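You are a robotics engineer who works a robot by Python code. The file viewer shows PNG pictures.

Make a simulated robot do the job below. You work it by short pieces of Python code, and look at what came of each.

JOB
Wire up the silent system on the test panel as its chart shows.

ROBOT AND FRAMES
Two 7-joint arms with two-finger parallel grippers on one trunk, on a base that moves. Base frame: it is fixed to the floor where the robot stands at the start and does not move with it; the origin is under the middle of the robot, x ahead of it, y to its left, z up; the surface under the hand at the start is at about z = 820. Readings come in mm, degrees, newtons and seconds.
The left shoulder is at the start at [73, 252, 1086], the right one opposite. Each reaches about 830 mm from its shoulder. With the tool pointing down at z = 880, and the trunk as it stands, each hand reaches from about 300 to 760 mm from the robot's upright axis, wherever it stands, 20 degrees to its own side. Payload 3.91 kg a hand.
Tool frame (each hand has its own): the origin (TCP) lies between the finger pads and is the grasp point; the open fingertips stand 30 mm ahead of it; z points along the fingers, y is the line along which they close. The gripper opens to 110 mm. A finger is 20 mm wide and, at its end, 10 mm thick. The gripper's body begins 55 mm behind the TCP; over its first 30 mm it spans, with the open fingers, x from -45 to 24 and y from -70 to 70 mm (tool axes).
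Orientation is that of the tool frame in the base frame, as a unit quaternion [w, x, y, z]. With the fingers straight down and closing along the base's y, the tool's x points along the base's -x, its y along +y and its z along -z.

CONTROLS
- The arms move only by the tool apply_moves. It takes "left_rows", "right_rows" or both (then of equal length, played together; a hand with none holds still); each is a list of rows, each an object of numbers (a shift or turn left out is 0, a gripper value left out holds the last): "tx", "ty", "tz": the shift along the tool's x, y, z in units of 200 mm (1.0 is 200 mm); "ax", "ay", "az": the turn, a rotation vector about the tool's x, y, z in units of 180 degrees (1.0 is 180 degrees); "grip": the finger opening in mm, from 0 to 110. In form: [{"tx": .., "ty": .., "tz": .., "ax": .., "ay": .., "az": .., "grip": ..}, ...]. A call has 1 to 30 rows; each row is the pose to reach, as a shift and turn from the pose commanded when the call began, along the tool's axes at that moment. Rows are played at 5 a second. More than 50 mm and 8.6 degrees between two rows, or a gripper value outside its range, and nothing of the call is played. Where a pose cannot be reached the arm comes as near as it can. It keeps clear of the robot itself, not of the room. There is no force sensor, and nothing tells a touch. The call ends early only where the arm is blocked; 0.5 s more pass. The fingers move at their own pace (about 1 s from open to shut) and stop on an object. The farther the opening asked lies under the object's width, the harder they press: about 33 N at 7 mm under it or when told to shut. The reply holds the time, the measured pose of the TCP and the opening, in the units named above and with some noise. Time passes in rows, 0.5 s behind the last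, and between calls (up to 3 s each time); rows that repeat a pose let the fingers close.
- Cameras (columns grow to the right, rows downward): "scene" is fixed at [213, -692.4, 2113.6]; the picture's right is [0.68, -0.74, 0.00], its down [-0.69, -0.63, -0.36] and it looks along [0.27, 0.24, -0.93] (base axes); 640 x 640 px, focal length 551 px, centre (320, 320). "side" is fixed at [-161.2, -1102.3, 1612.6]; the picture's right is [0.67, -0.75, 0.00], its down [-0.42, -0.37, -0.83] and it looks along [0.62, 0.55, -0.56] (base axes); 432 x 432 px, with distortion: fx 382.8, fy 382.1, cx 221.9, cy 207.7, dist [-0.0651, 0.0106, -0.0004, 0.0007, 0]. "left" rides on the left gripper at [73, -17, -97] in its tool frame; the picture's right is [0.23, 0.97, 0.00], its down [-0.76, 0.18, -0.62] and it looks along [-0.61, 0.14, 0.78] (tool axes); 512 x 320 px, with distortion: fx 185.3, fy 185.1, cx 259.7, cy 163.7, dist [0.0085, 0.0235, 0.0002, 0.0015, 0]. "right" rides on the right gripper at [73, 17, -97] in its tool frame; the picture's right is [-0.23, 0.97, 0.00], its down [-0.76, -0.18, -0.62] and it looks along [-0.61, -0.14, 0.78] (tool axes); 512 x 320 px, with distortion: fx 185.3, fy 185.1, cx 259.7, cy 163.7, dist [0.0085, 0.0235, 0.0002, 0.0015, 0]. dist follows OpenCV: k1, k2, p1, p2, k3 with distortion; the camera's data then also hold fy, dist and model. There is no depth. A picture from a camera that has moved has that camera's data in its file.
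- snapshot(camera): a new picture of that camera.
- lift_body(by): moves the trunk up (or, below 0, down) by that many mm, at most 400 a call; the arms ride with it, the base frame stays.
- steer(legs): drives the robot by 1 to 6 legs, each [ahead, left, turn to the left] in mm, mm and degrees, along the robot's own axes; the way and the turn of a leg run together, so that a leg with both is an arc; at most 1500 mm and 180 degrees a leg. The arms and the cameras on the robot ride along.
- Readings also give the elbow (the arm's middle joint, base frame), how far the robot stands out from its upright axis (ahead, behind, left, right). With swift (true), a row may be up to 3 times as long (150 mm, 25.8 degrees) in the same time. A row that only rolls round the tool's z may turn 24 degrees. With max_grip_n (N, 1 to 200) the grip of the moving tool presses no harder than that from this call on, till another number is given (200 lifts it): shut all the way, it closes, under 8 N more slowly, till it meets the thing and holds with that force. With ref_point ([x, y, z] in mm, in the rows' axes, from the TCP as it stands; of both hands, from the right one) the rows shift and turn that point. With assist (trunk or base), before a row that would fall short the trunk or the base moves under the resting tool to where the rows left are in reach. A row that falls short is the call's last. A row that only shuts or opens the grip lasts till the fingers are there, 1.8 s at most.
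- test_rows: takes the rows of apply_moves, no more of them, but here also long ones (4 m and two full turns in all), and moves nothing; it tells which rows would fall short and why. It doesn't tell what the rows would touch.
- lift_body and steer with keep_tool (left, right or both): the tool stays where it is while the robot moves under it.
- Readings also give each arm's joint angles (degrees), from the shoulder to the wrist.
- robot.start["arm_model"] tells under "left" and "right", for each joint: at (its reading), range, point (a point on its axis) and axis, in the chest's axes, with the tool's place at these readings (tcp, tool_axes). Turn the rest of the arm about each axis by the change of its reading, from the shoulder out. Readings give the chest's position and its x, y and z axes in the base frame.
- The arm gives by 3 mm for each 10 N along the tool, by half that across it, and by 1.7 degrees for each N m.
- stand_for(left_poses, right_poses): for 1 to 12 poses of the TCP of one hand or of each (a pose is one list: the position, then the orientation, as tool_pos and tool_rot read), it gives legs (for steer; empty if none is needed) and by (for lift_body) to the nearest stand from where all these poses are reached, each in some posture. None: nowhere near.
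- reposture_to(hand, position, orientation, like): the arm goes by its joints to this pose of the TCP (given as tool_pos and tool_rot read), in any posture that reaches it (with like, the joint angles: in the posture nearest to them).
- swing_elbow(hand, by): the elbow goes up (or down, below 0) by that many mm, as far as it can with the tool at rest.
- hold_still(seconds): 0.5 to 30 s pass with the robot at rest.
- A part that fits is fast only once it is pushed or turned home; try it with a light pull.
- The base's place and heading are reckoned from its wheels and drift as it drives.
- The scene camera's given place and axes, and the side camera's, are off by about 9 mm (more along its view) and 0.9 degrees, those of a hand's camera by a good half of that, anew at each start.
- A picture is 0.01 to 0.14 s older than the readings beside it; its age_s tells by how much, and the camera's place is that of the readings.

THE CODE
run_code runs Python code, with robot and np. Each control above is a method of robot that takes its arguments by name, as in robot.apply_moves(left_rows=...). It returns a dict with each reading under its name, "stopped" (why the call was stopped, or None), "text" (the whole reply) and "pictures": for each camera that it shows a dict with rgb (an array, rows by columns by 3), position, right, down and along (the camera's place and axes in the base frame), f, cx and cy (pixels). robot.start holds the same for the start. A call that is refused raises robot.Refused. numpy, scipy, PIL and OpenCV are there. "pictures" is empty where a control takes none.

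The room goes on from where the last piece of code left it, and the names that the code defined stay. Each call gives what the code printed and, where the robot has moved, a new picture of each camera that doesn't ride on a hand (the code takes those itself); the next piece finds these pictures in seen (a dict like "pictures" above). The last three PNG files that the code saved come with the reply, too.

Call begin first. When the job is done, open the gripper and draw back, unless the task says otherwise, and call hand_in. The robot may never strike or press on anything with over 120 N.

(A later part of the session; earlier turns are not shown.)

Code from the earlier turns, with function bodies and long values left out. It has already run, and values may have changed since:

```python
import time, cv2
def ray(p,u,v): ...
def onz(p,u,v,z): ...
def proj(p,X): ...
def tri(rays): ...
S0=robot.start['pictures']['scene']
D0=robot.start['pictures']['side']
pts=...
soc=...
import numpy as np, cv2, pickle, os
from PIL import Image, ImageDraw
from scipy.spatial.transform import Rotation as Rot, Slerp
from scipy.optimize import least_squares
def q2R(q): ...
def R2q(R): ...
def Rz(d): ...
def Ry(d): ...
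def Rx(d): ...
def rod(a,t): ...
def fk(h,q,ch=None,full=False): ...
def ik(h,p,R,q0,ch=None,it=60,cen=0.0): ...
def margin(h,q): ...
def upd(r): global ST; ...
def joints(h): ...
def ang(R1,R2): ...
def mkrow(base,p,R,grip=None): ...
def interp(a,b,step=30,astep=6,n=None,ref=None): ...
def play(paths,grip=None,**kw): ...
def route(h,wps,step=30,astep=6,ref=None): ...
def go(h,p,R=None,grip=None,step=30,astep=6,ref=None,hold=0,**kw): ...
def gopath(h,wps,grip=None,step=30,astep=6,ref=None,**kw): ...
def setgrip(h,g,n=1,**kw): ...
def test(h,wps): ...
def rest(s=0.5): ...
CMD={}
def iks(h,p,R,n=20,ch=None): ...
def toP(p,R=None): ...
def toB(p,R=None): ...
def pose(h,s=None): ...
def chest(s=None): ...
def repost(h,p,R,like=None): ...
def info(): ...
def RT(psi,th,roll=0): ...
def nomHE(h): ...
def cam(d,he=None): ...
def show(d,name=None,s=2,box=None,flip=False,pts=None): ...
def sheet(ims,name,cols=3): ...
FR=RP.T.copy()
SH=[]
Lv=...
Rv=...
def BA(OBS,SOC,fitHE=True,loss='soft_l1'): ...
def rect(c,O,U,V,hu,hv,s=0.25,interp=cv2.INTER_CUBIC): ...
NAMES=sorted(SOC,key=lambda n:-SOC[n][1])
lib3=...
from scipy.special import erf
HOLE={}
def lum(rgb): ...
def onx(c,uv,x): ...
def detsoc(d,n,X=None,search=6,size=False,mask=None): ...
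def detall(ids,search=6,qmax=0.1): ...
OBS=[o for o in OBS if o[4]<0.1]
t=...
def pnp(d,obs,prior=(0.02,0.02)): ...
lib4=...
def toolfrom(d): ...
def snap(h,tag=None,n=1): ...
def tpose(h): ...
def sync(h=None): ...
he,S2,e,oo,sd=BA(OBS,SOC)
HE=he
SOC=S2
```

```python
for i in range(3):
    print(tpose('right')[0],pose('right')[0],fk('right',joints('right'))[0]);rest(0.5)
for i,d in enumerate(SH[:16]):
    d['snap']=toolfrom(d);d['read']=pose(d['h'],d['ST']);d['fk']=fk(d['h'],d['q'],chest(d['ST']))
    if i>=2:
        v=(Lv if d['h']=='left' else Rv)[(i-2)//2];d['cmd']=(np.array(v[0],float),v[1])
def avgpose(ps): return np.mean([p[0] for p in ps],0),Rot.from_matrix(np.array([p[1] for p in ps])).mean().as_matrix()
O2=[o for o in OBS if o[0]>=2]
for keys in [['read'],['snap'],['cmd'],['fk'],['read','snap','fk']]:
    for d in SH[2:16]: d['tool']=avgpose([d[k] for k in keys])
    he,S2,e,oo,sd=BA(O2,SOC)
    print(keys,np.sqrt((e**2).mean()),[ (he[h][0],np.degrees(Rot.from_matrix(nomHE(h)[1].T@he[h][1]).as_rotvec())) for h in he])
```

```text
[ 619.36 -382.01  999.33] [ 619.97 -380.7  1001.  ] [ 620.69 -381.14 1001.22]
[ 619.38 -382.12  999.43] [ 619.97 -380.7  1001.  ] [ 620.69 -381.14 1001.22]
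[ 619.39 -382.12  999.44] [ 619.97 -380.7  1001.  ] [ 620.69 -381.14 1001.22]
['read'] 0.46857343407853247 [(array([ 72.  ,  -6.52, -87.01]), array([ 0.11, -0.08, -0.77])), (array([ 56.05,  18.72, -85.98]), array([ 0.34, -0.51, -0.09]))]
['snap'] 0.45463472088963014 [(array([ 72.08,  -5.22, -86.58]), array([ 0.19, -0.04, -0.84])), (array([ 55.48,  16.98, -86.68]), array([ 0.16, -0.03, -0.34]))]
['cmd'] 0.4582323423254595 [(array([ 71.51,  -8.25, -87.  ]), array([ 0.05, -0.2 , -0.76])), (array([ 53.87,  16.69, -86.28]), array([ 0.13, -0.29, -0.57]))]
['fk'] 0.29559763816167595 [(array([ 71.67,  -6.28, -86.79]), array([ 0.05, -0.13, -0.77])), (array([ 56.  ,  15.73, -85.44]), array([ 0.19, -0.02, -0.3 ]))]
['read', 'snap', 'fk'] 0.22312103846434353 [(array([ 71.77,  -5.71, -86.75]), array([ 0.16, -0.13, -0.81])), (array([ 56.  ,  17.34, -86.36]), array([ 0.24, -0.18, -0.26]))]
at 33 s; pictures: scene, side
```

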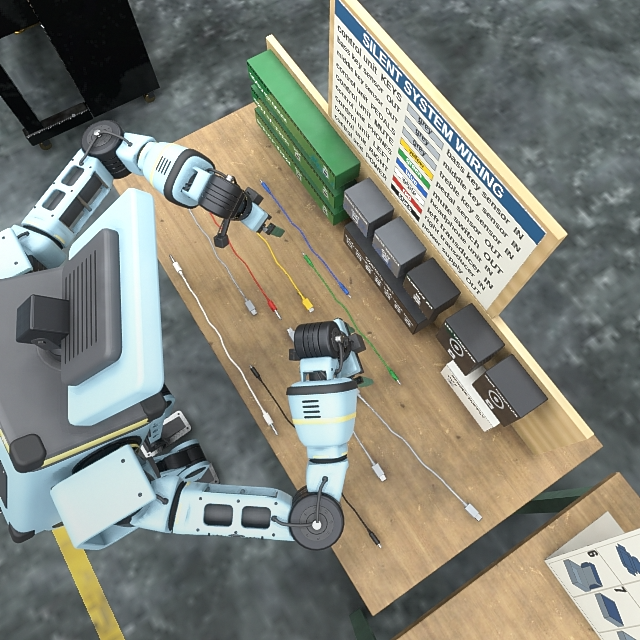

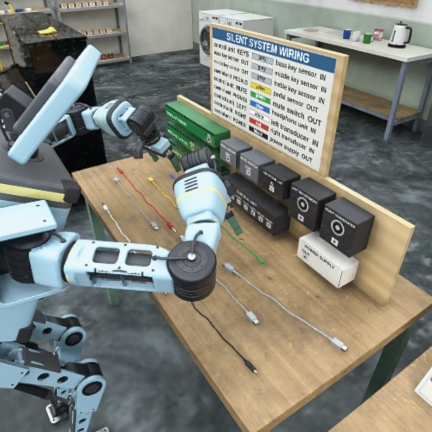

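```python
lib5=r'''
def avgpose(ps,w=None): return np.average([p[0] for p in ps],0,w),Rot.from_matrix(np.array([p[1] for p in ps])).mean(w).as_matrix()
def snap(h,tag=None,n=1):
    ps=[robot.snapshot(camera=h)['pictures'][h] for i in range(n)]
    d=dict(ps[-1]);d['h']=h;d['tag']=tag
    if n>1:d['rgb']=np.round(np.mean([p['rgb'] for p in ps],0)).astype(np.uint8)
    if h in('left','right'):
        d['grip']=ST[h+'_grip_width'];d['q']=joints(h);d['cmd']=CMD[h]
        d['snap']=toolfrom(d);d['read']=pose(h);d['fk']=fk(h,d['q'])
        d['tool']=d['tool0']=avgpose([d['read'],d['snap'],d['fk']],[1,1,1.5])
    d['ST']=ST;d['i']=len(SH);SH.append(d);return d
def tpose(h):
    d=dict(robot.snapshot(camera=h)['pictures'][h]);d['h']=h;return avgpose([pose(h),toolfrom(d),fk(h,joints(h))],[1,1,1.5])
'''
open('lib5.py','w').write(lib5);exec(lib5)
for d in SH[:16]: d['tool']=d['tool0']=avgpose([d['read'],d['snap'],d['fk']],[1,1,1.5])
HE,SOC,e,oo,sd=BA(OBS,SOC);print(np.sqrt((e**2).mean()));sync()
Lv=[((620,180,960),RT(0,-10)),((600,-60,960),RT(-20,-10)),((500,60,960),RT(0,-15))]
Rv=[((600,-620,960),RT(0,-10)),((620,-440,960),RT(10,-10)),((520,-340,960),RT(0,-15))]
print(test('left',Lv)['text'],test('right',Rv)['text'])
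for k,(a,b) in enumerate(zip(Lv,Rv)):
    play({'left':route('left',[a]),'right':route('right',[b])});rest(0.5)
    dl=snap('left','tbl');dr=snap('right','tbl');sheet([show(dl,s=2,flip=True),show(dr,s=2,flip=True)],f'a{k}.png',1)
    print(dl['i'],dr['i'],[np.round(d['tool'][0]-d['cmd'][0],1) for d in (dl,dr)])
info()
```

```text
0.19911150765661154
every row is in reach every row is in reach
16 17 [array([-0.9,  0.2, -1.5]), array([ 1.4, -0.2, -1.1])]
18 19 [array([-0.8, -0.1, -1. ]), array([0.1, 1.7, 0.6])]
20 21 [array([-0.4, -1.8, -0.2]), array([ 0.5,  0.3, -2.3])]
left [500.02  57.53 959.1 ] err [ 0.02 -2.47 -0.9 ] 0.36 g 110.0 q [ 120.9   44.4  -86.1  105.8  106.3 -101.3   63.8] elb [ 380.18  315.64 1115.3 ]
right [ 520.38 -339.11  957.9 ] err [ 0.38  0.89 -2.1 ] 0.14 g 110.0 q [ 118.4   39.5  -83.2   99.8  103.8 -103.7   62.5] elb [ 388.44 -588.59 1108.7 ]
base [  47.97 -146.76] -14.8 chest [  99.91 -147.48 1117.2 ] trunk [-368.0, 146.0] t 40.8
at 41 s; pictures: scene, side, a0.png, a1.png, a2.png
```

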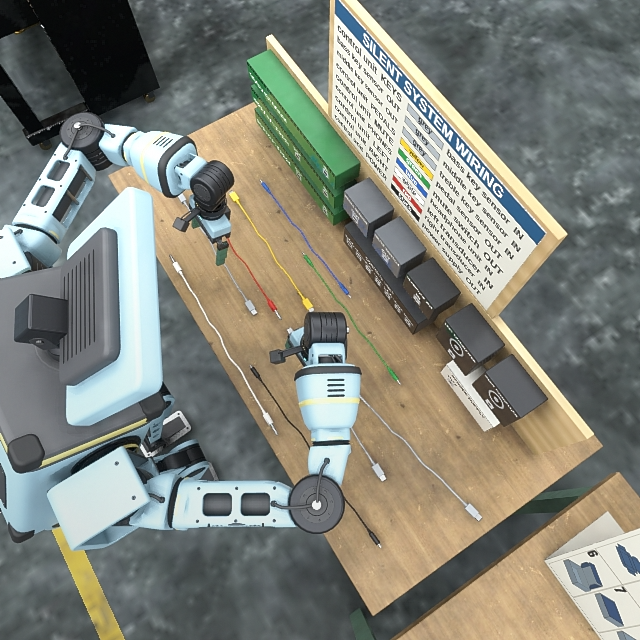

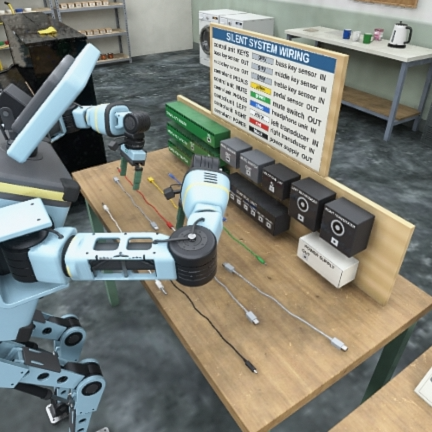

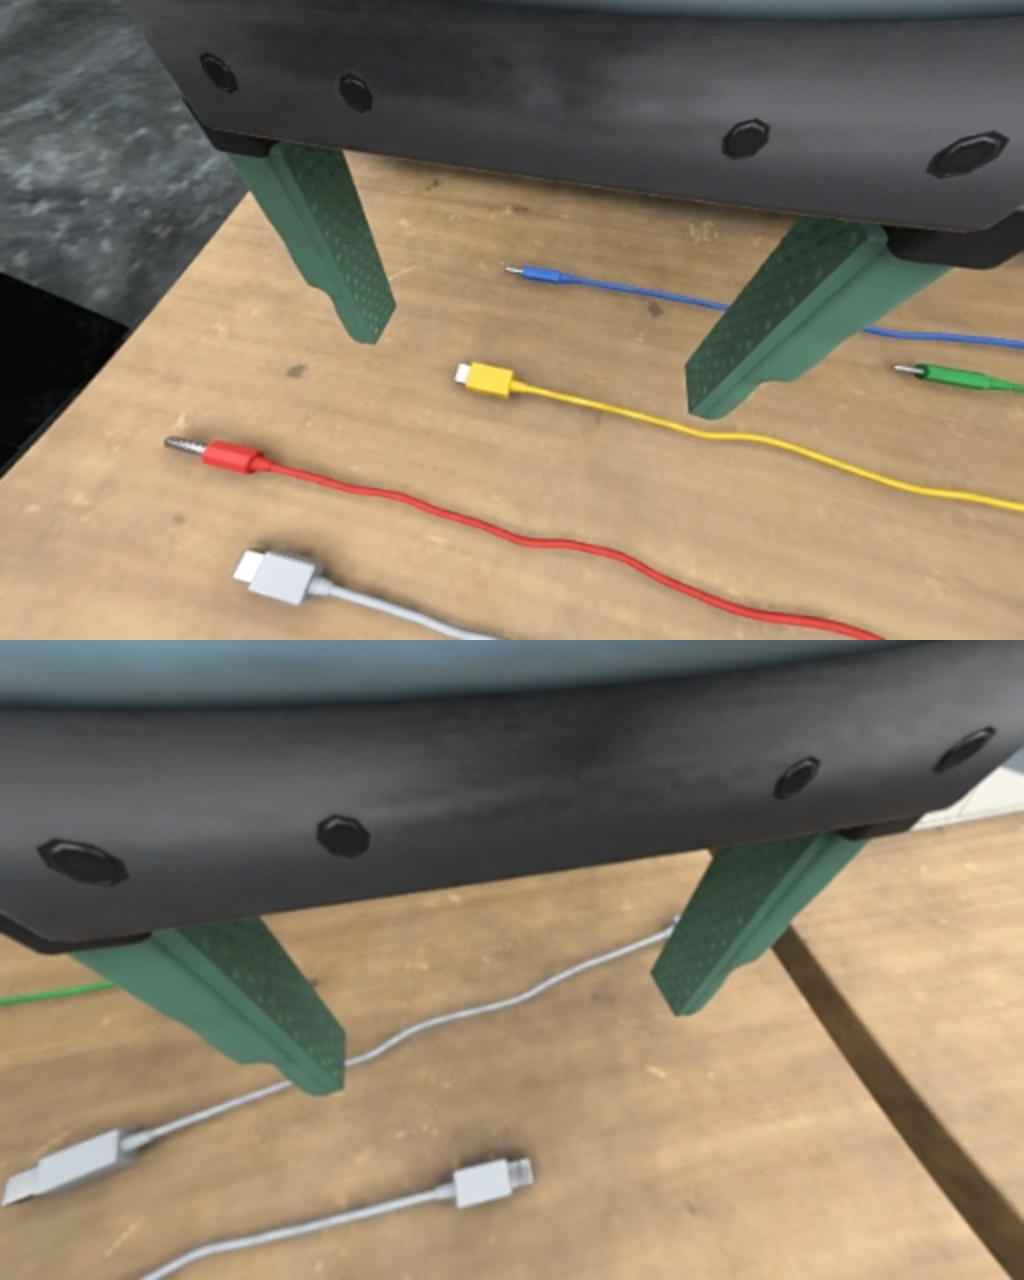

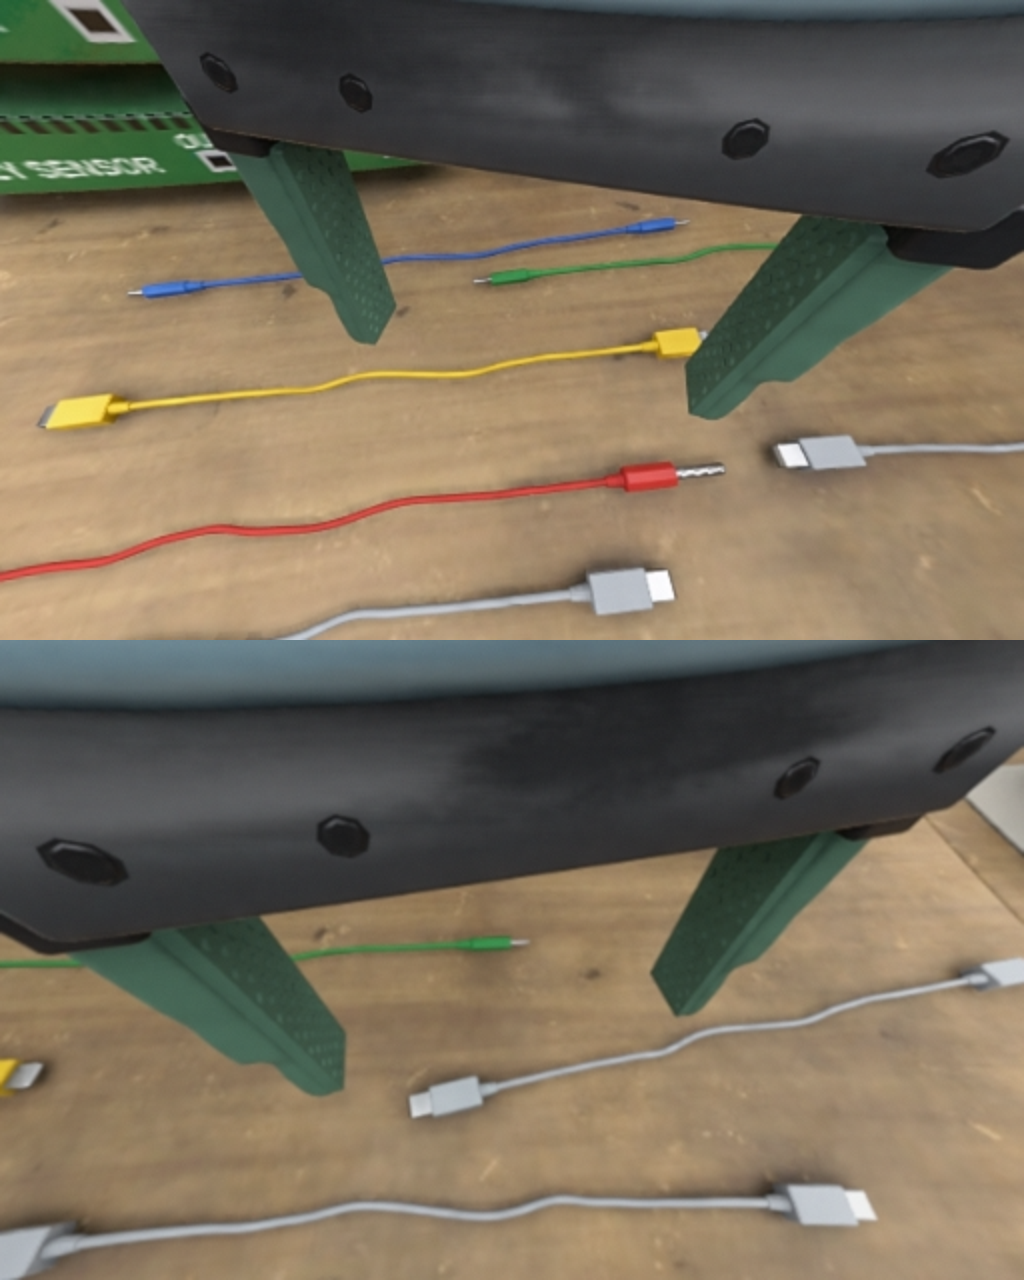

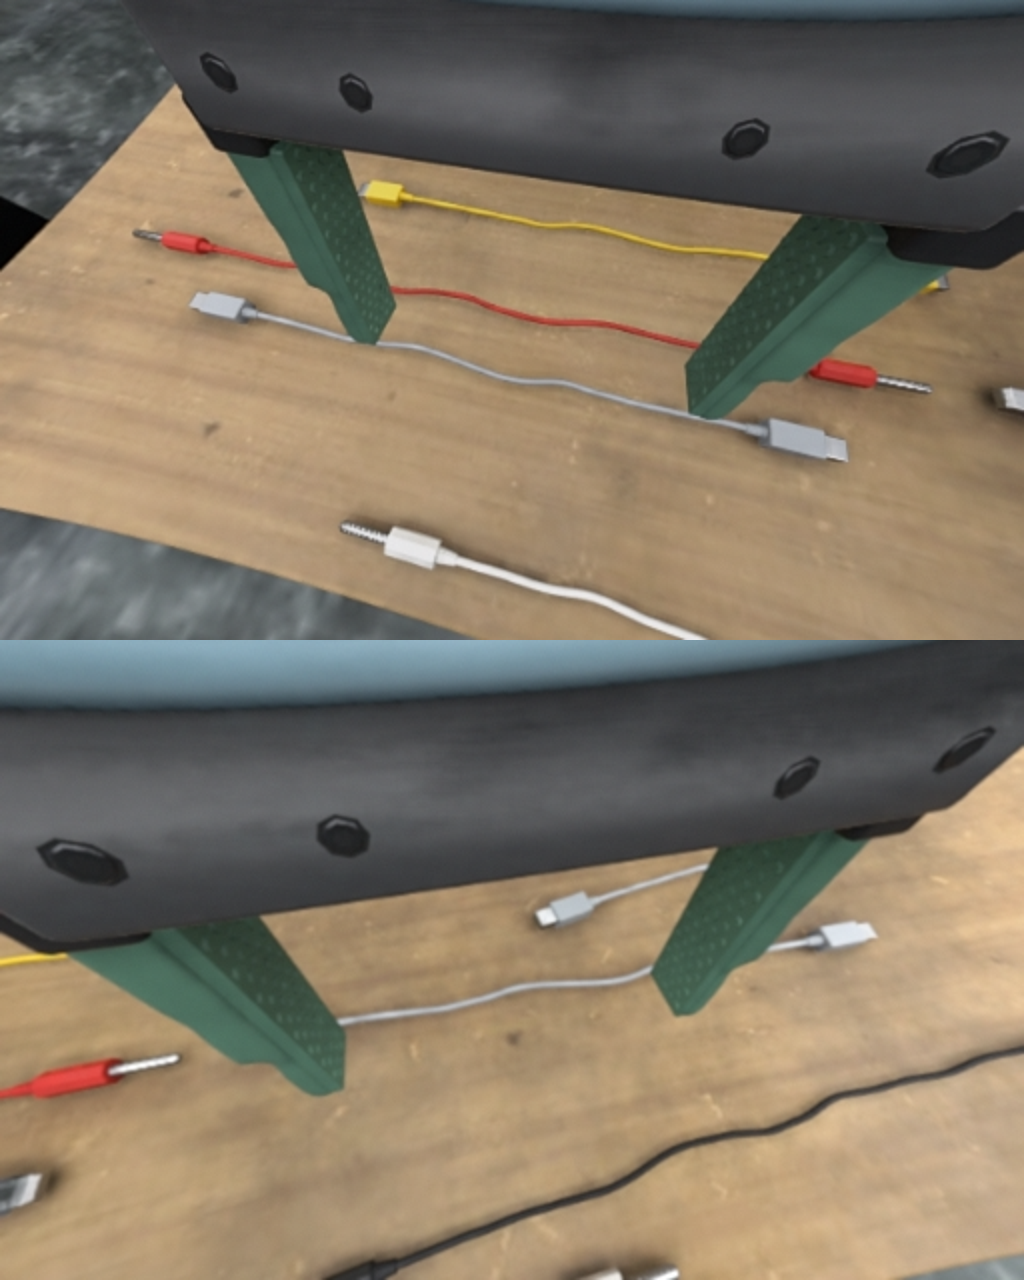

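```python
def tblmap(d,x0,x1,y0,y1,z,s=0.5):
    # picture: up=+X, left=+Y
    c=cam(d);return rect(c,[(x0+x1)/2,(y0+y1)/2,z],[0,-1,0],[-1,0,0],(y1-y0)/2,(x1-x0)/2,s)
def woodm(I):
    I=I.astype(float);m=(I[...,0]>110)&(I[...,0]-I[...,2]>30)&(I[...,0]-I[...,1]>12)&(I[...,0]-I[...,1]<55)&(I[...,2]>65)
    return cv2.erode(m.astype(np.uint8),np.ones((17,17)))>0
def hp(I):
    L=lum(I.astype(float));return cv2.GaussianBlur(L,(0,0),1.2)-cv2.GaussianBlur(L,(0,0),4)
for i,j,box in [(16,18,(480,750,-50,300)),(16,20,(450,700,0,350)),(18,20,(450,700,-150,200)),(17,19,(480,750,-700,-350)),(19,21,(480,700,-600,-250)),(18,21,(480,700,-350,-100)),(18,14,(600,780,-200,200))]:
    sc=[];zs=np.arange(800,840,1.)
    for z in zs:
        A=tblmap(SH[i],*box,z,1);B=tblmap(SH[j],*box,z,1);m=woodm(A)&woodm(B);a=hp(A)[m];b=hp(B)[m]
        sc.append((a*b).sum()/np.sqrt((a*a).sum()*(b*b).sum()))
    k=int(np.argmax(sc));k=min(max(k,1),38);print(i,j,zs[k]+0.5*(sc[k-1]-sc[k+1])/(sc[k-1]-2*sc[k]+sc[k+1]),round(sc[k],2),m.sum())
ims=[]
for i,P in [(16,(520,270)),(18,(520,-100)),(16,(645,200)),(16,(565,330)),(20,(412,90)),(18,(565,-130)),(19,(615,-430)),(19,(720,-460))]:
    ims.append(Image.fromarray(tblmap(SH[i],P[0]-35,P[0]+35,P[1]-60,P[1]+60,826,0.2)))
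sheet(ims,'a.png',2)
```

```text
16 18 820.3990763028769 0.93 27040
16 20 820.5078596436492 0.89 14738
18 20 821.6100854439776 0.91 17323
17 19 817.834798595695 0.95 22173
19 21 820.5478723699366 0.94 7457
18 21 818.9172875223215 0.95 8585
18 14 826.1401525832105 0.92 25353
at 41 s; pictures: a.png
```

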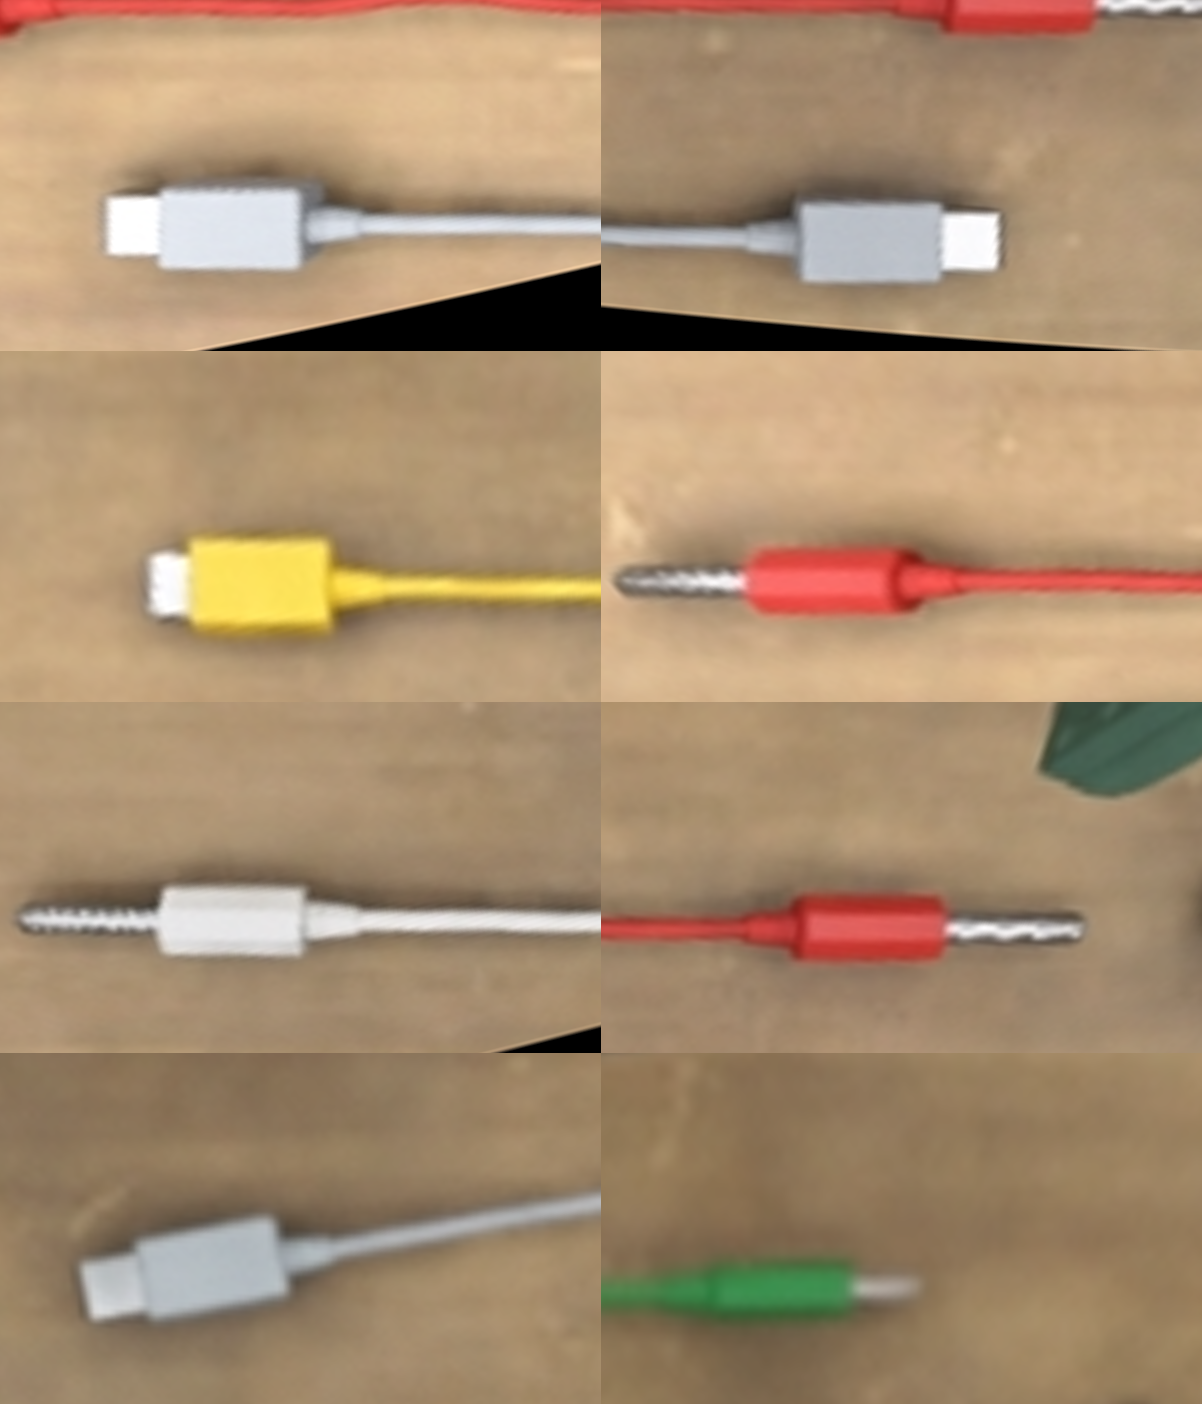

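```python
ren={'c1':'KEYS','c7':'POWER'}
known={}
for k,(s,d) in soc.items():
    n=ren.get(k,k)
    if n in SOC: known[n]=(SOC[n],s,d)
# plug body centres from the hand views
known['g1a']=(np.array([509.5,283.6,826]),(452,492),(464,717))
known['yel1']=(np.array([633,207.8,825]),(585,492),(603,718))
known['red1']=(np.array([554,356,826]),(462,436),(482,683))
known['wh1']=(np.array([403.3,103.5,826]),(440,667),(421,829))
known['red2']=(np.array([554.6,-124,826]),(682,765),(679,899))
known['g3a']=(np.array([606.8,-412.5,826]),(885,973),(914,1066))
known['gr2']=(np.array([708,-436,824.5]),(985,938),(1042,1038))
FIX={}
for h,p,sc,k in [('scene',S0,2.5,1),('side',D0,4,2)]:
    X=np.array([v[0] for v in known.values()]);uv=np.array([v[k] for v in known.values()])/sc-.5
    R0=Rot.from_matrix(FR@np.stack([p['right'],p['down'],p['along']],1)).as_matrix();t0=toP(p['position'])
    def mk(x):
        R=Rot.from_rotvec(np.radians(x[3:])).as_matrix()@R0;c={kk:p[kk] for kk in p if kk in('f','fy','cx','cy','dist')};c.update(position=t0+x[:3],right=R[:,0],down=R[:,1],along=R[:,2]);return c
    s=least_squares(lambda x:np.r_[(proj(mk(x),X)-uv).ravel(),x[:3]/30],np.zeros(6),loss='soft_l1');FIX[h]=mk(s.x);print(h,s.x,np.sqrt((s.fun**2).mean()))
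for k,(u,v) in pts.items(): print(k,onz(FIX['scene'],u/2.5-.5,v/2.5-.5,825 if k[:3]!='tbl' else 820))
ims=[]
for i in (20,21):
    d=SH[i];p,R=d['tool']
    F=np.array([[x,y,z] for x in(-10,10) for y in(-55,55) for z in (30,20,10,0)]+[[10,-65,30],[10,65,30]])
    ims.append(show(d,s=3,flip=True,pts=proj(cam(d),p+F@R.T),box=(60,60,460,280)))
sheet(ims,'a.png',1)
```

```text
scene [ 8.95 -4.58  8.37 -0.91  0.97  0.18] 0.9960657226220535
side [ 1.11 -0.54  8.73 -0.27 -0.18  0.43] 0.44468179900403887
tblNR [ 373.03 -835.68  820.  ]
tblFR [1018.26 -834.83  820.  ]
tblL [520.97 460.51 820.  ]
tblFL [834.38 458.08 820.  ]
tblN [ 370.9  -278.47  820.  ]
red1 [552.59 343.8  825.  ]
red2 [ 555.7  -124.53  825.  ]
g1a [509.63 285.97 825.  ]
yel1 [631.61 207.   825.  ]
yel2 [ 631.68 -167.1   825.  ]
blu1 [718.42 188.66 825.  ]
blu2 [ 732.98 -182.78  825.  ]
gr1 [699.22 -63.93 825.  ]
gr2 [ 709.18 -437.07  825.  ]
wh1 [400.63 105.72 825.  ]
wh2 [ 400.26 -361.05  825.  ]
bk1 [ 431.95 -251.36  825.  ]
bk2 [ 461.69 -710.86  825.  ]
g2a [ 558.7  -221.48  825.  ]
g2b [ 548.81 -600.6   825.  ]
g3a [ 608.84 -413.35  825.  ]
g3b [ 675.82 -783.46  825.  ]
board [1013.59 -805.46  825.  ]
at 41 s; pictures: a.png
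```

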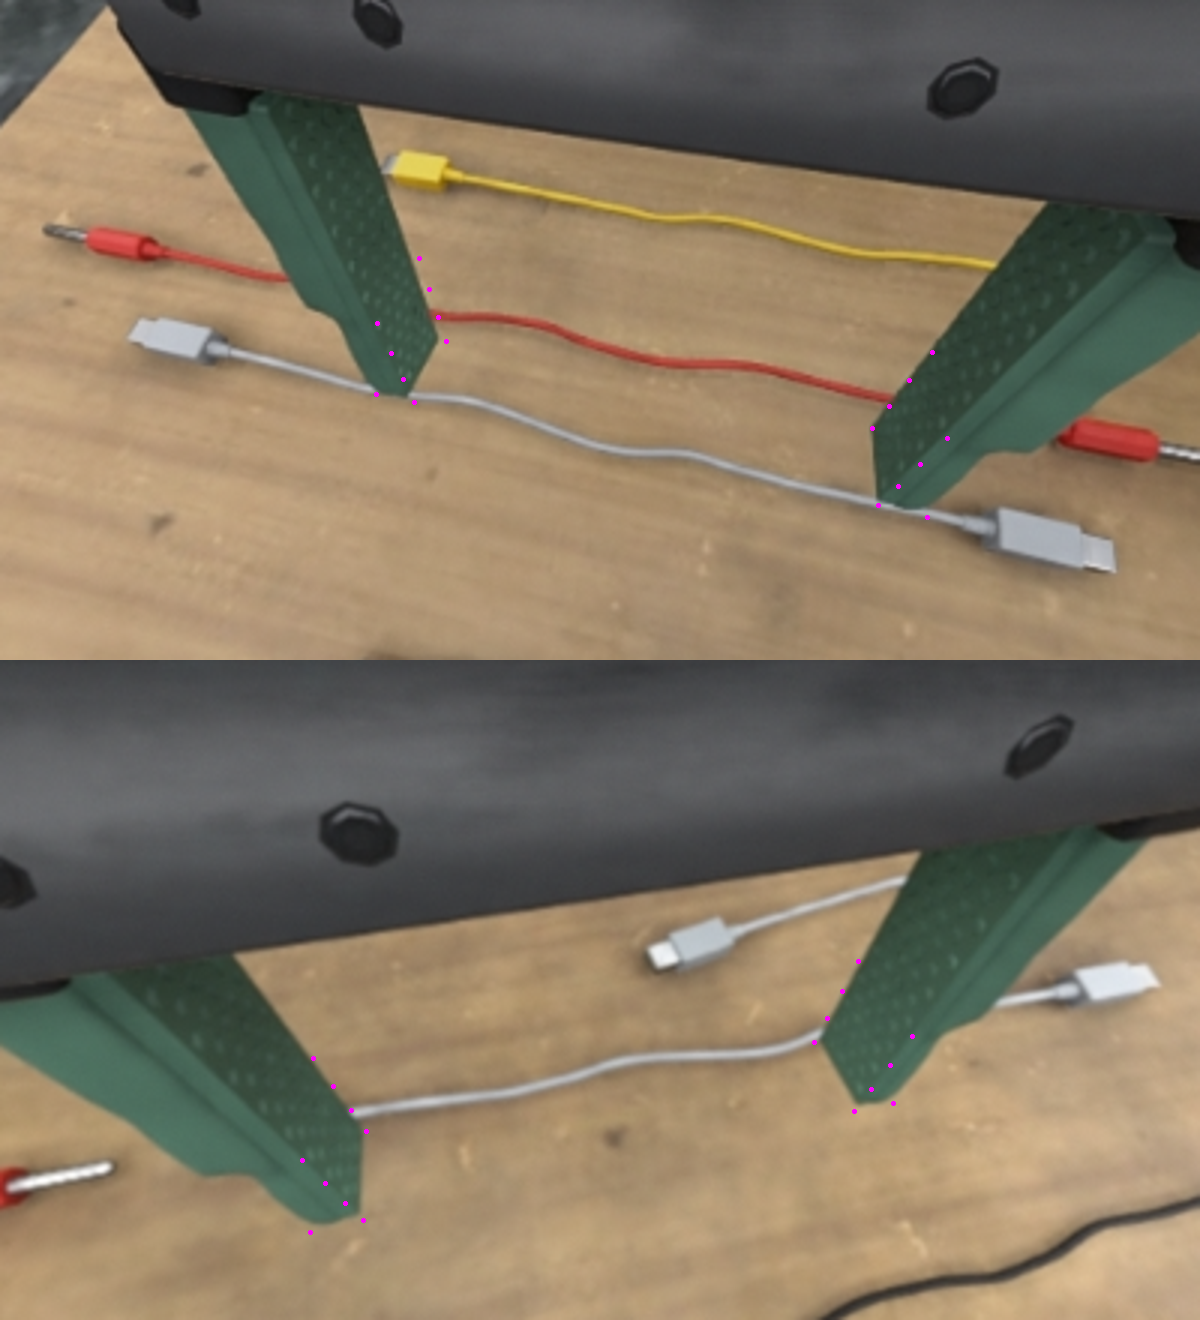

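```python
lib6=r'''
ZT=820.;XP=802.
def handpts(h,g=110):
    s=-1 if h=='left' else 1;P=[]
    for y in(-1,1):
        for x in(-10,10):
            P+=[[x,y*g/2,30,0],[x,y*(g/2+10),30,0],[x,y*(g/2+20),-10,0]]
    for x in(-45,24):
        for y in(-72,72):
            for z in(-55,-85):P.append([x,y,z,0])
    P+=[[73,17*s,-97,22],[88,20*s,-115,28],[0,0,-125,50],[0,0,-190,62]]
    return np.array(P,float)
def envdist(X,r):
    d1=np.where(X[:,0]>371,X[:,2]-ZT,np.hypot(371-X[:,0],np.maximum(X[:,2]-ZT,0)))
    d2=np.hypot(np.maximum(XP-X[:,0],0),np.maximum(X[:,2]-1080,0));d2=np.where(d2==0,np.maximum(XP-X[:,0],X[:,2]-1080),d2)
    d3=880-X[:,0]
    return np.minimum(np.minimum(d1,d2),d3)-r
def armpts(h,p,R,q=None,g=110):
    P=handpts(h,g);X=p+P[:,:3]@R.T;r=P[:,3]
    if q is not None:
        J=fk(h,q,full=True)[2];w=p-190*R[:,2]
        X=np.vstack([X,[J[3]+(w-J[3])*t for t in(0,.25,.5,.75)]]);r=np.r_[r,65,62,62,62]
    return X,r
def check(h,path,g=None,other=None,q=None,verbose=True):
    g=ST[h+'_grip_width'] if g is None else g
    q=joints(h) if q is None else q;o='left' if h=='right' else 'right'
    Xo,ro=armpts(o,*(other or CMD[o]),None if other else joints(o),ST[o+'_grip_width'])
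    de=da=mm=1e9;em=0
    for p,R in path:
        q,e=ik(h,p,R,q,it=15);X,r=armpts(h,p,R,q,g);em=max(em,e);mm=min(mm,margin(h,q))
        de=min(de,envdist(X,r).min());da=min(da,(np.linalg.norm(X[:,None]-Xo[None],axis=2)-r[:,None]-ro[None]).min())
    if verbose:print('check',h,'env %.0f other %.0f margin %.0f ikerr %.1f'%(de,da,mm,em),np.round(q))
    return de,da,mm,em,q
def aim(h,target,R,dist,px=(256,100)):
    c=cam(dict(h=h,tool=(np.zeros(3),R),f=185.3,fy=185.1,cx=259.7,cy=163.7,dist=np.array([0.0085,0.0235,0.0002,0.0015,0]),rgb=None))
    o,d=ray(c,*px);return np.array(target,float)-d*dist-o,R
def safe(h,wps,minenv=15,grip=None,step=30,astep=6,ref=None,minother=25):
    pa=route(h,wps,step,astep,ref);de,da,mm,em,q=check(h,pa,g=grip,verbose=False)
    if de<minenv or da<minother: raise RuntimeError('unsafe %s env %.0f other %.0f'%(h,de,da))
    k=max(1,int(np.ceil(len(pa)/28)));sub=pa[k-1::k]+[pa[-1]]
    t=test(h,sub)['text']
    if not t.startswith('every row'): raise RuntimeError('reach: '+t)
    return play({h:pa},grip)
'''
open('lib6.py','w').write(lib6);exec(lib6)
def Rroll(psi,th,rz): return RT(psi,th)@Rz(rz)
CV={}
for h,s,yc in [('left',1,-20),('right',-1,-330)]:
    L=[]
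    for psi,th,rz,dist,tz,dy in [(0,35,0,230,900,0),(-30*s,35,0,240,900,-100*s),(30*s,35,0,240,900,80*s),(0,60,50,260,930,0),(0,60,-50,260,930,0),(0,75,90*s,260,950,0),(0,75,0,240,980,0),(0,50,0,230,980,-60*s),(0,15,0,240,880,0),(0,70,-80*s,270,950,0)]:
        w=aim(h,[802,yc+dy,tz],Rroll(psi,th,rz),dist);L.append(w)
        X,r=armpts(h,*w);print(h,psi,th,rz,w[0],round(envdist(X,r).min()))
    CV[h]=L
```

```text
left 0 35 0 [ 724.19  -25.79 1004.23] 52
left -30 35 0 [ 724.44  -82.48 1010.05] 23
left 30 35 0 [ 730.73   11.58 1010.05] 17
left 0 60 50 [657.66 -14.06 996.56] 90
left 0 60 -50 [ 663.26  -35.34 1006.26] 85
left 0 75 90 [647.22  -6.11 983.91] 93
left 0 75 0 [ 665.43  -26.29 1009.07] 105
left 0 50 0 [ 699.86  -85.79 1060.54] 73
left 0 15 0 [ 758.89  -26.29 1012.8 ] 14
left 0 70 -80 [ 646.02  -38.29 1011.78] 105
right 0 35 0 [ 713.14 -324.67  997.39] 63
right 30 35 0 [ 714.95 -272.98 1003.29] 33
right -30 35 0 [ 721.26 -356.1  1003.29] 26
right 0 60 50 [ 658.93 -304.42 1000.26] 89
right 0 60 -50 [ 652.6  -344.97  989.31] 95
right 0 75 -90 [ 646.25 -356.47  983.19] 93
right 0 75 0 [ 661.4  -323.69  996.86] 94
right 0 50 0 [ 690.96 -264.67 1051.07] 82
right 0 15 0 [ 746.3  -323.69 1010.19] 26
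right 0 70 80 [ 645.04 -299.2  1011.32] 106
at 41 s; pictures: none, as the robot has not moved
```

```python
HOME={'left':(np.array([560,130,1060.]),RT(0,35)),'right':(np.array([560,-520,1060.]),RT(0,35))}
for h in HOME: safe(h,[HOME[h]])
ids=[]
for h in ['left','right']:
    for w in CV[h]:
        if envdist(*armpts(h,*w)).min()<20: w=(w[0]-[15,0,0],w[1])
        try:
            safe(h,[w]);rest(0.5);ids.append(snap(h,'cal')['i'])
        except RuntimeError as ex: print(h,w[0],ex)
    safe(h,[HOME[h]])
info();print(ids)
sheet([show(SH[i],s=0.75,flip=True) for i in ids],'a.png',4)
```

```text
left [ 560.62  128.77 1056.8 ] err [ 0.62 -1.23 -3.2 ] 0.41 g 110.0 q [122.5  61.9 -73.3 124.8  71.6 -89.   61.5] elb [ 301.56  386.   1128.8 ]
right [ 559.48 -519.05 1057.9 ] err [-0.52  0.95 -2.1 ] 0.35 g 110.0 q [119.2  74.8 -70.3 120.5  75.5 -82.   45. ] elb [ 227.85 -710.48 1120.6 ]
base [  47.97 -146.76] -14.8 chest [  99.43 -148.02 1118.5 ] trunk [-373.0, 142.0] t 115.2
[22, 23, 24, 25, 26, 27, 28, 29, 30, 31, 32, 33, 34, 35, 36, 37, 38, 39, 40, 41]
at 115 s; pictures: scene, side, a.png
```

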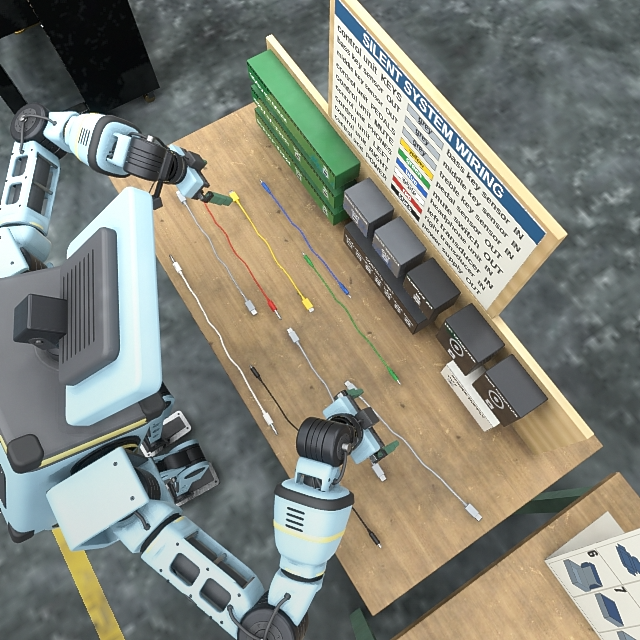

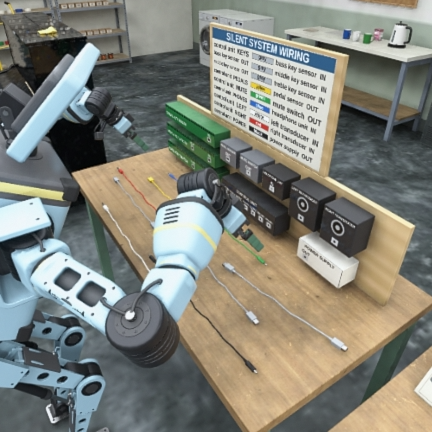

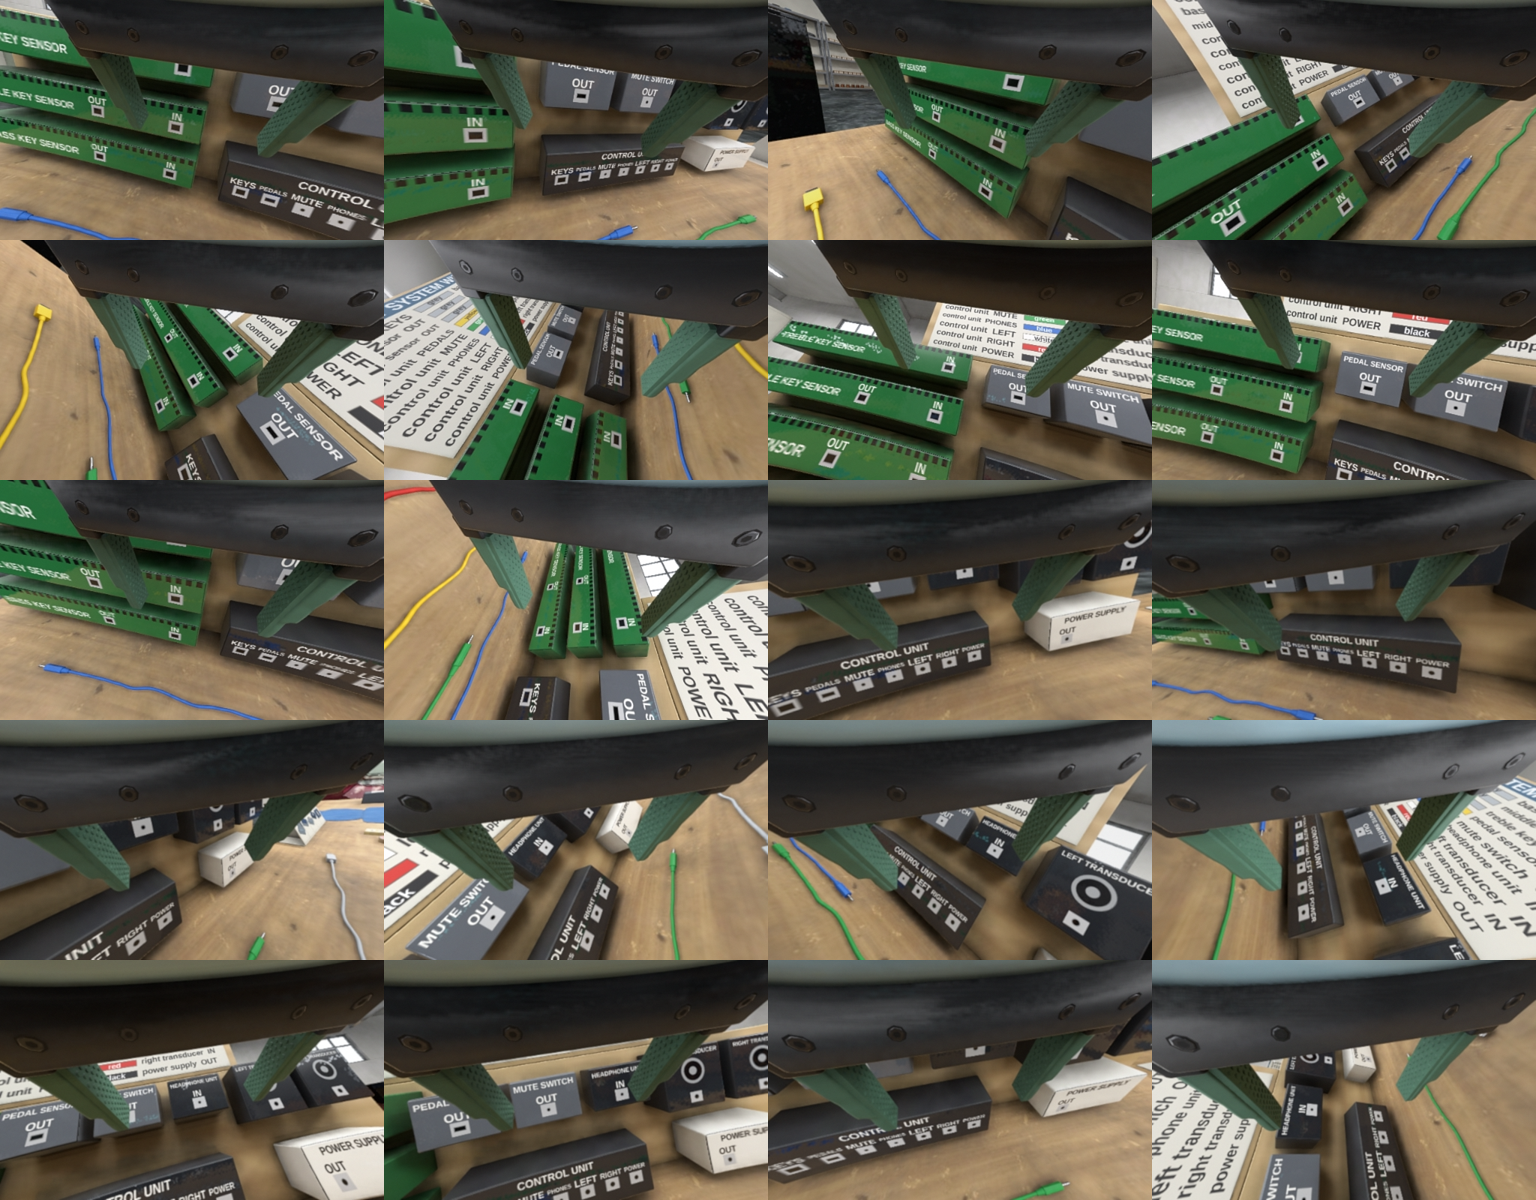

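```python
OBS2=OBS+detall(ids,qmax=0.09);print(len(OBS2))
def BA2(OBS,SOC,intr=False):
    names=sorted(set(o[1] for o in OBS));idx={n:i for i,n in enumerate(names)}
    by={}
    for o in OBS: by.setdefault(o[0],[]).append(o)
    vs=list(by);he0=dict(HE);nS=3*len(names)
    def unpack(x):
        he={h:(he0[h][0]+x[6*i:6*i+3],he0[h][1]@Rot.from_rotvec(np.radians(x[6*i+3:6*i+6])).as_matrix()) for i,h in enumerate(['left','right'])}
        return he,x[12:12+nS].reshape(-1,3),x[12+nS:-10].reshape(-1,6),x[-10:].reshape(2,5)
    def res(x):
        he,X,V,K=unpack(x);out=[]
        for v,(i,os_) in zip(V,by.items()):
            d=dict(SH[i]);p,R=d['tool0'];d['tool']=(p+v[:3],rod(v[3:]/max(np.linalg.norm(v[3:]),1e-12),np.radians(np.linalg.norm(v[3:])))@R)
            c=cam(d,he);k=K[0 if d['h']=='left' else 1]
            c['f']+=k[0];c['fy']+=k[0];c['cx']+=k[1];c['cy']+=k[2];c['dist']=c['dist']+np.array([k[3],k[4],0,0,0])/100
            out.append((proj(c,X[[idx[o[1]] for o in os_]])-np.array([o[2:4] for o in os_])).ravel()/0.08)
        return np.r_[np.concatenate(out),(V/[.5,.5,.5,.06,.06,.06]).ravel(),K.ravel()*(1 if intr else 1000)]
    x0=np.r_[np.zeros(12),np.array([SOC[n] for n in names]).ravel(),np.zeros(6*len(vs)+10)]
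    s=least_squares(res,x0,loss='soft_l1',f_scale=2,max_nfev=25)
    he,X,V,K=unpack(s.x);e=s.fun[:2*len(OBS)].reshape(-1,2)*0.08
    sd=np.sqrt(np.diag(np.linalg.inv(s.jac.T@s.jac)))
    print('rms',np.sqrt((e**2).mean()),'V',V.std(0),'K',K,sd[-10:],'sd',sd[:12])
    for h in he: print(h,he[h][0],np.degrees(Rot.from_matrix(nomHE(h)[1].T@he[h][1]).as_rotvec()))
    return he,{n:X[i] for n,i in idx.items()},e,K
t=time.time()
he,S2,e,K=BA2(OBS2,SOC)
for n in NAMES: print(n,S2[n])
he3,S3,e3,K3=BA2(OBS2,SOC,True)
for n in NAMES: print(n,S3[n])
print(time.time()-t)
```

```text
258
rms 0.04998828182112691 V [0.37 0.28 0.4  0.03 0.03 0.03] K [[-0. -0. -0. -0. -0.]
 [ 0. -0. -0. -0. -0.]] [0. 0. 0. 0. 0. 0. 0. 0. 0. 0.] sd [0.24 0.26 0.33 0.03 0.03 0.04 0.25 0.28 0.32 0.04 0.04 0.04]
left [ 72.52  -7.13 -86.07] [ 0.04 -0.1  -0.78]
right [ 56.81  17.36 -85.7 ] [ 0.16 -0.11 -0.23]
bassOUT [801.91 143.01 868.03]
midOUT [801.91 142.98 951.97]
trebleIN [ 801.92   13.08 1035.95]
midIN [801.86  13.11 951.92]
bassIN [801.77  13.07 868.05]
KEYS [ 801.86 -100.85  869.88]
pedal [ 801.74 -111.78 1009.84]
PEDALS [ 801.92 -142.85  869.84]
MUTE [ 801.89 -184.79  869.93]
PHONES [ 801.83 -226.85  869.93]
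mute [ 801.8 -231.7 1009.8]
LEFT [ 801.77 -268.66  869.89]
RIGHT [ 801.79 -310.61  869.82]
phone [ 801.79 -351.66 1009.7 ]
POWER [ 801.8  -352.65  869.78]
ltr [ 801.59 -486.59  979.59]
psu [ 801.33 -526.38  859.7 ]
rtr [ 801.46 -616.44  979.61]
rms 0.0465565534398047 V [0.33 0.24 0.36 0.02 0.02 0.02] K [[-0.22 -0.36 -0.34 -0.03  0.02]
 [-0.   -0.46 -0.48  0.05 -0.01]] [0.24 0.11 0.15 0.09 0.05 0.24 0.11 0.14 0.09 0.04] sd [0.32 0.29 0.43 0.04 0.04 0.04 0.32 0.32 0.42 0.05 0.04 0.04]
left [ 72.36  -7.6  -85.52] [ 0.08 -0.12 -0.75]
right [ 57.13  16.75 -85.53] [ 0.26 -0.13 -0.21]
bassOUT [801.95 143.02 868.05]
midOUT [802.   142.98 951.98]
trebleIN [ 802.03   13.   1035.89]
midIN [801.96  13.07 951.87]
bassIN [801.84  13.1  867.99]
KEYS [ 801.85 -100.82  869.84]
pedal [ 801.87 -111.9  1009.78]
PEDALS [ 801.89 -142.84  869.79]
MUTE [ 801.86 -184.78  869.87]
PHONES [ 801.79 -226.85  869.86]
mute [ 801.86 -231.85 1009.7 ]
LEFT [ 801.73 -268.68  869.81]
RIGHT [ 801.71 -310.66  869.76]
phone [ 801.75 -351.82 1009.64]
POWER [ 801.71 -352.71  869.72]
ltr [ 801.62 -486.75  979.53]
psu [ 801.3  -526.56  859.51]
rtr [ 801.6  -616.72  979.51]
99.67450833320618
at 115 s; pictures: none, as the robot has not moved
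```

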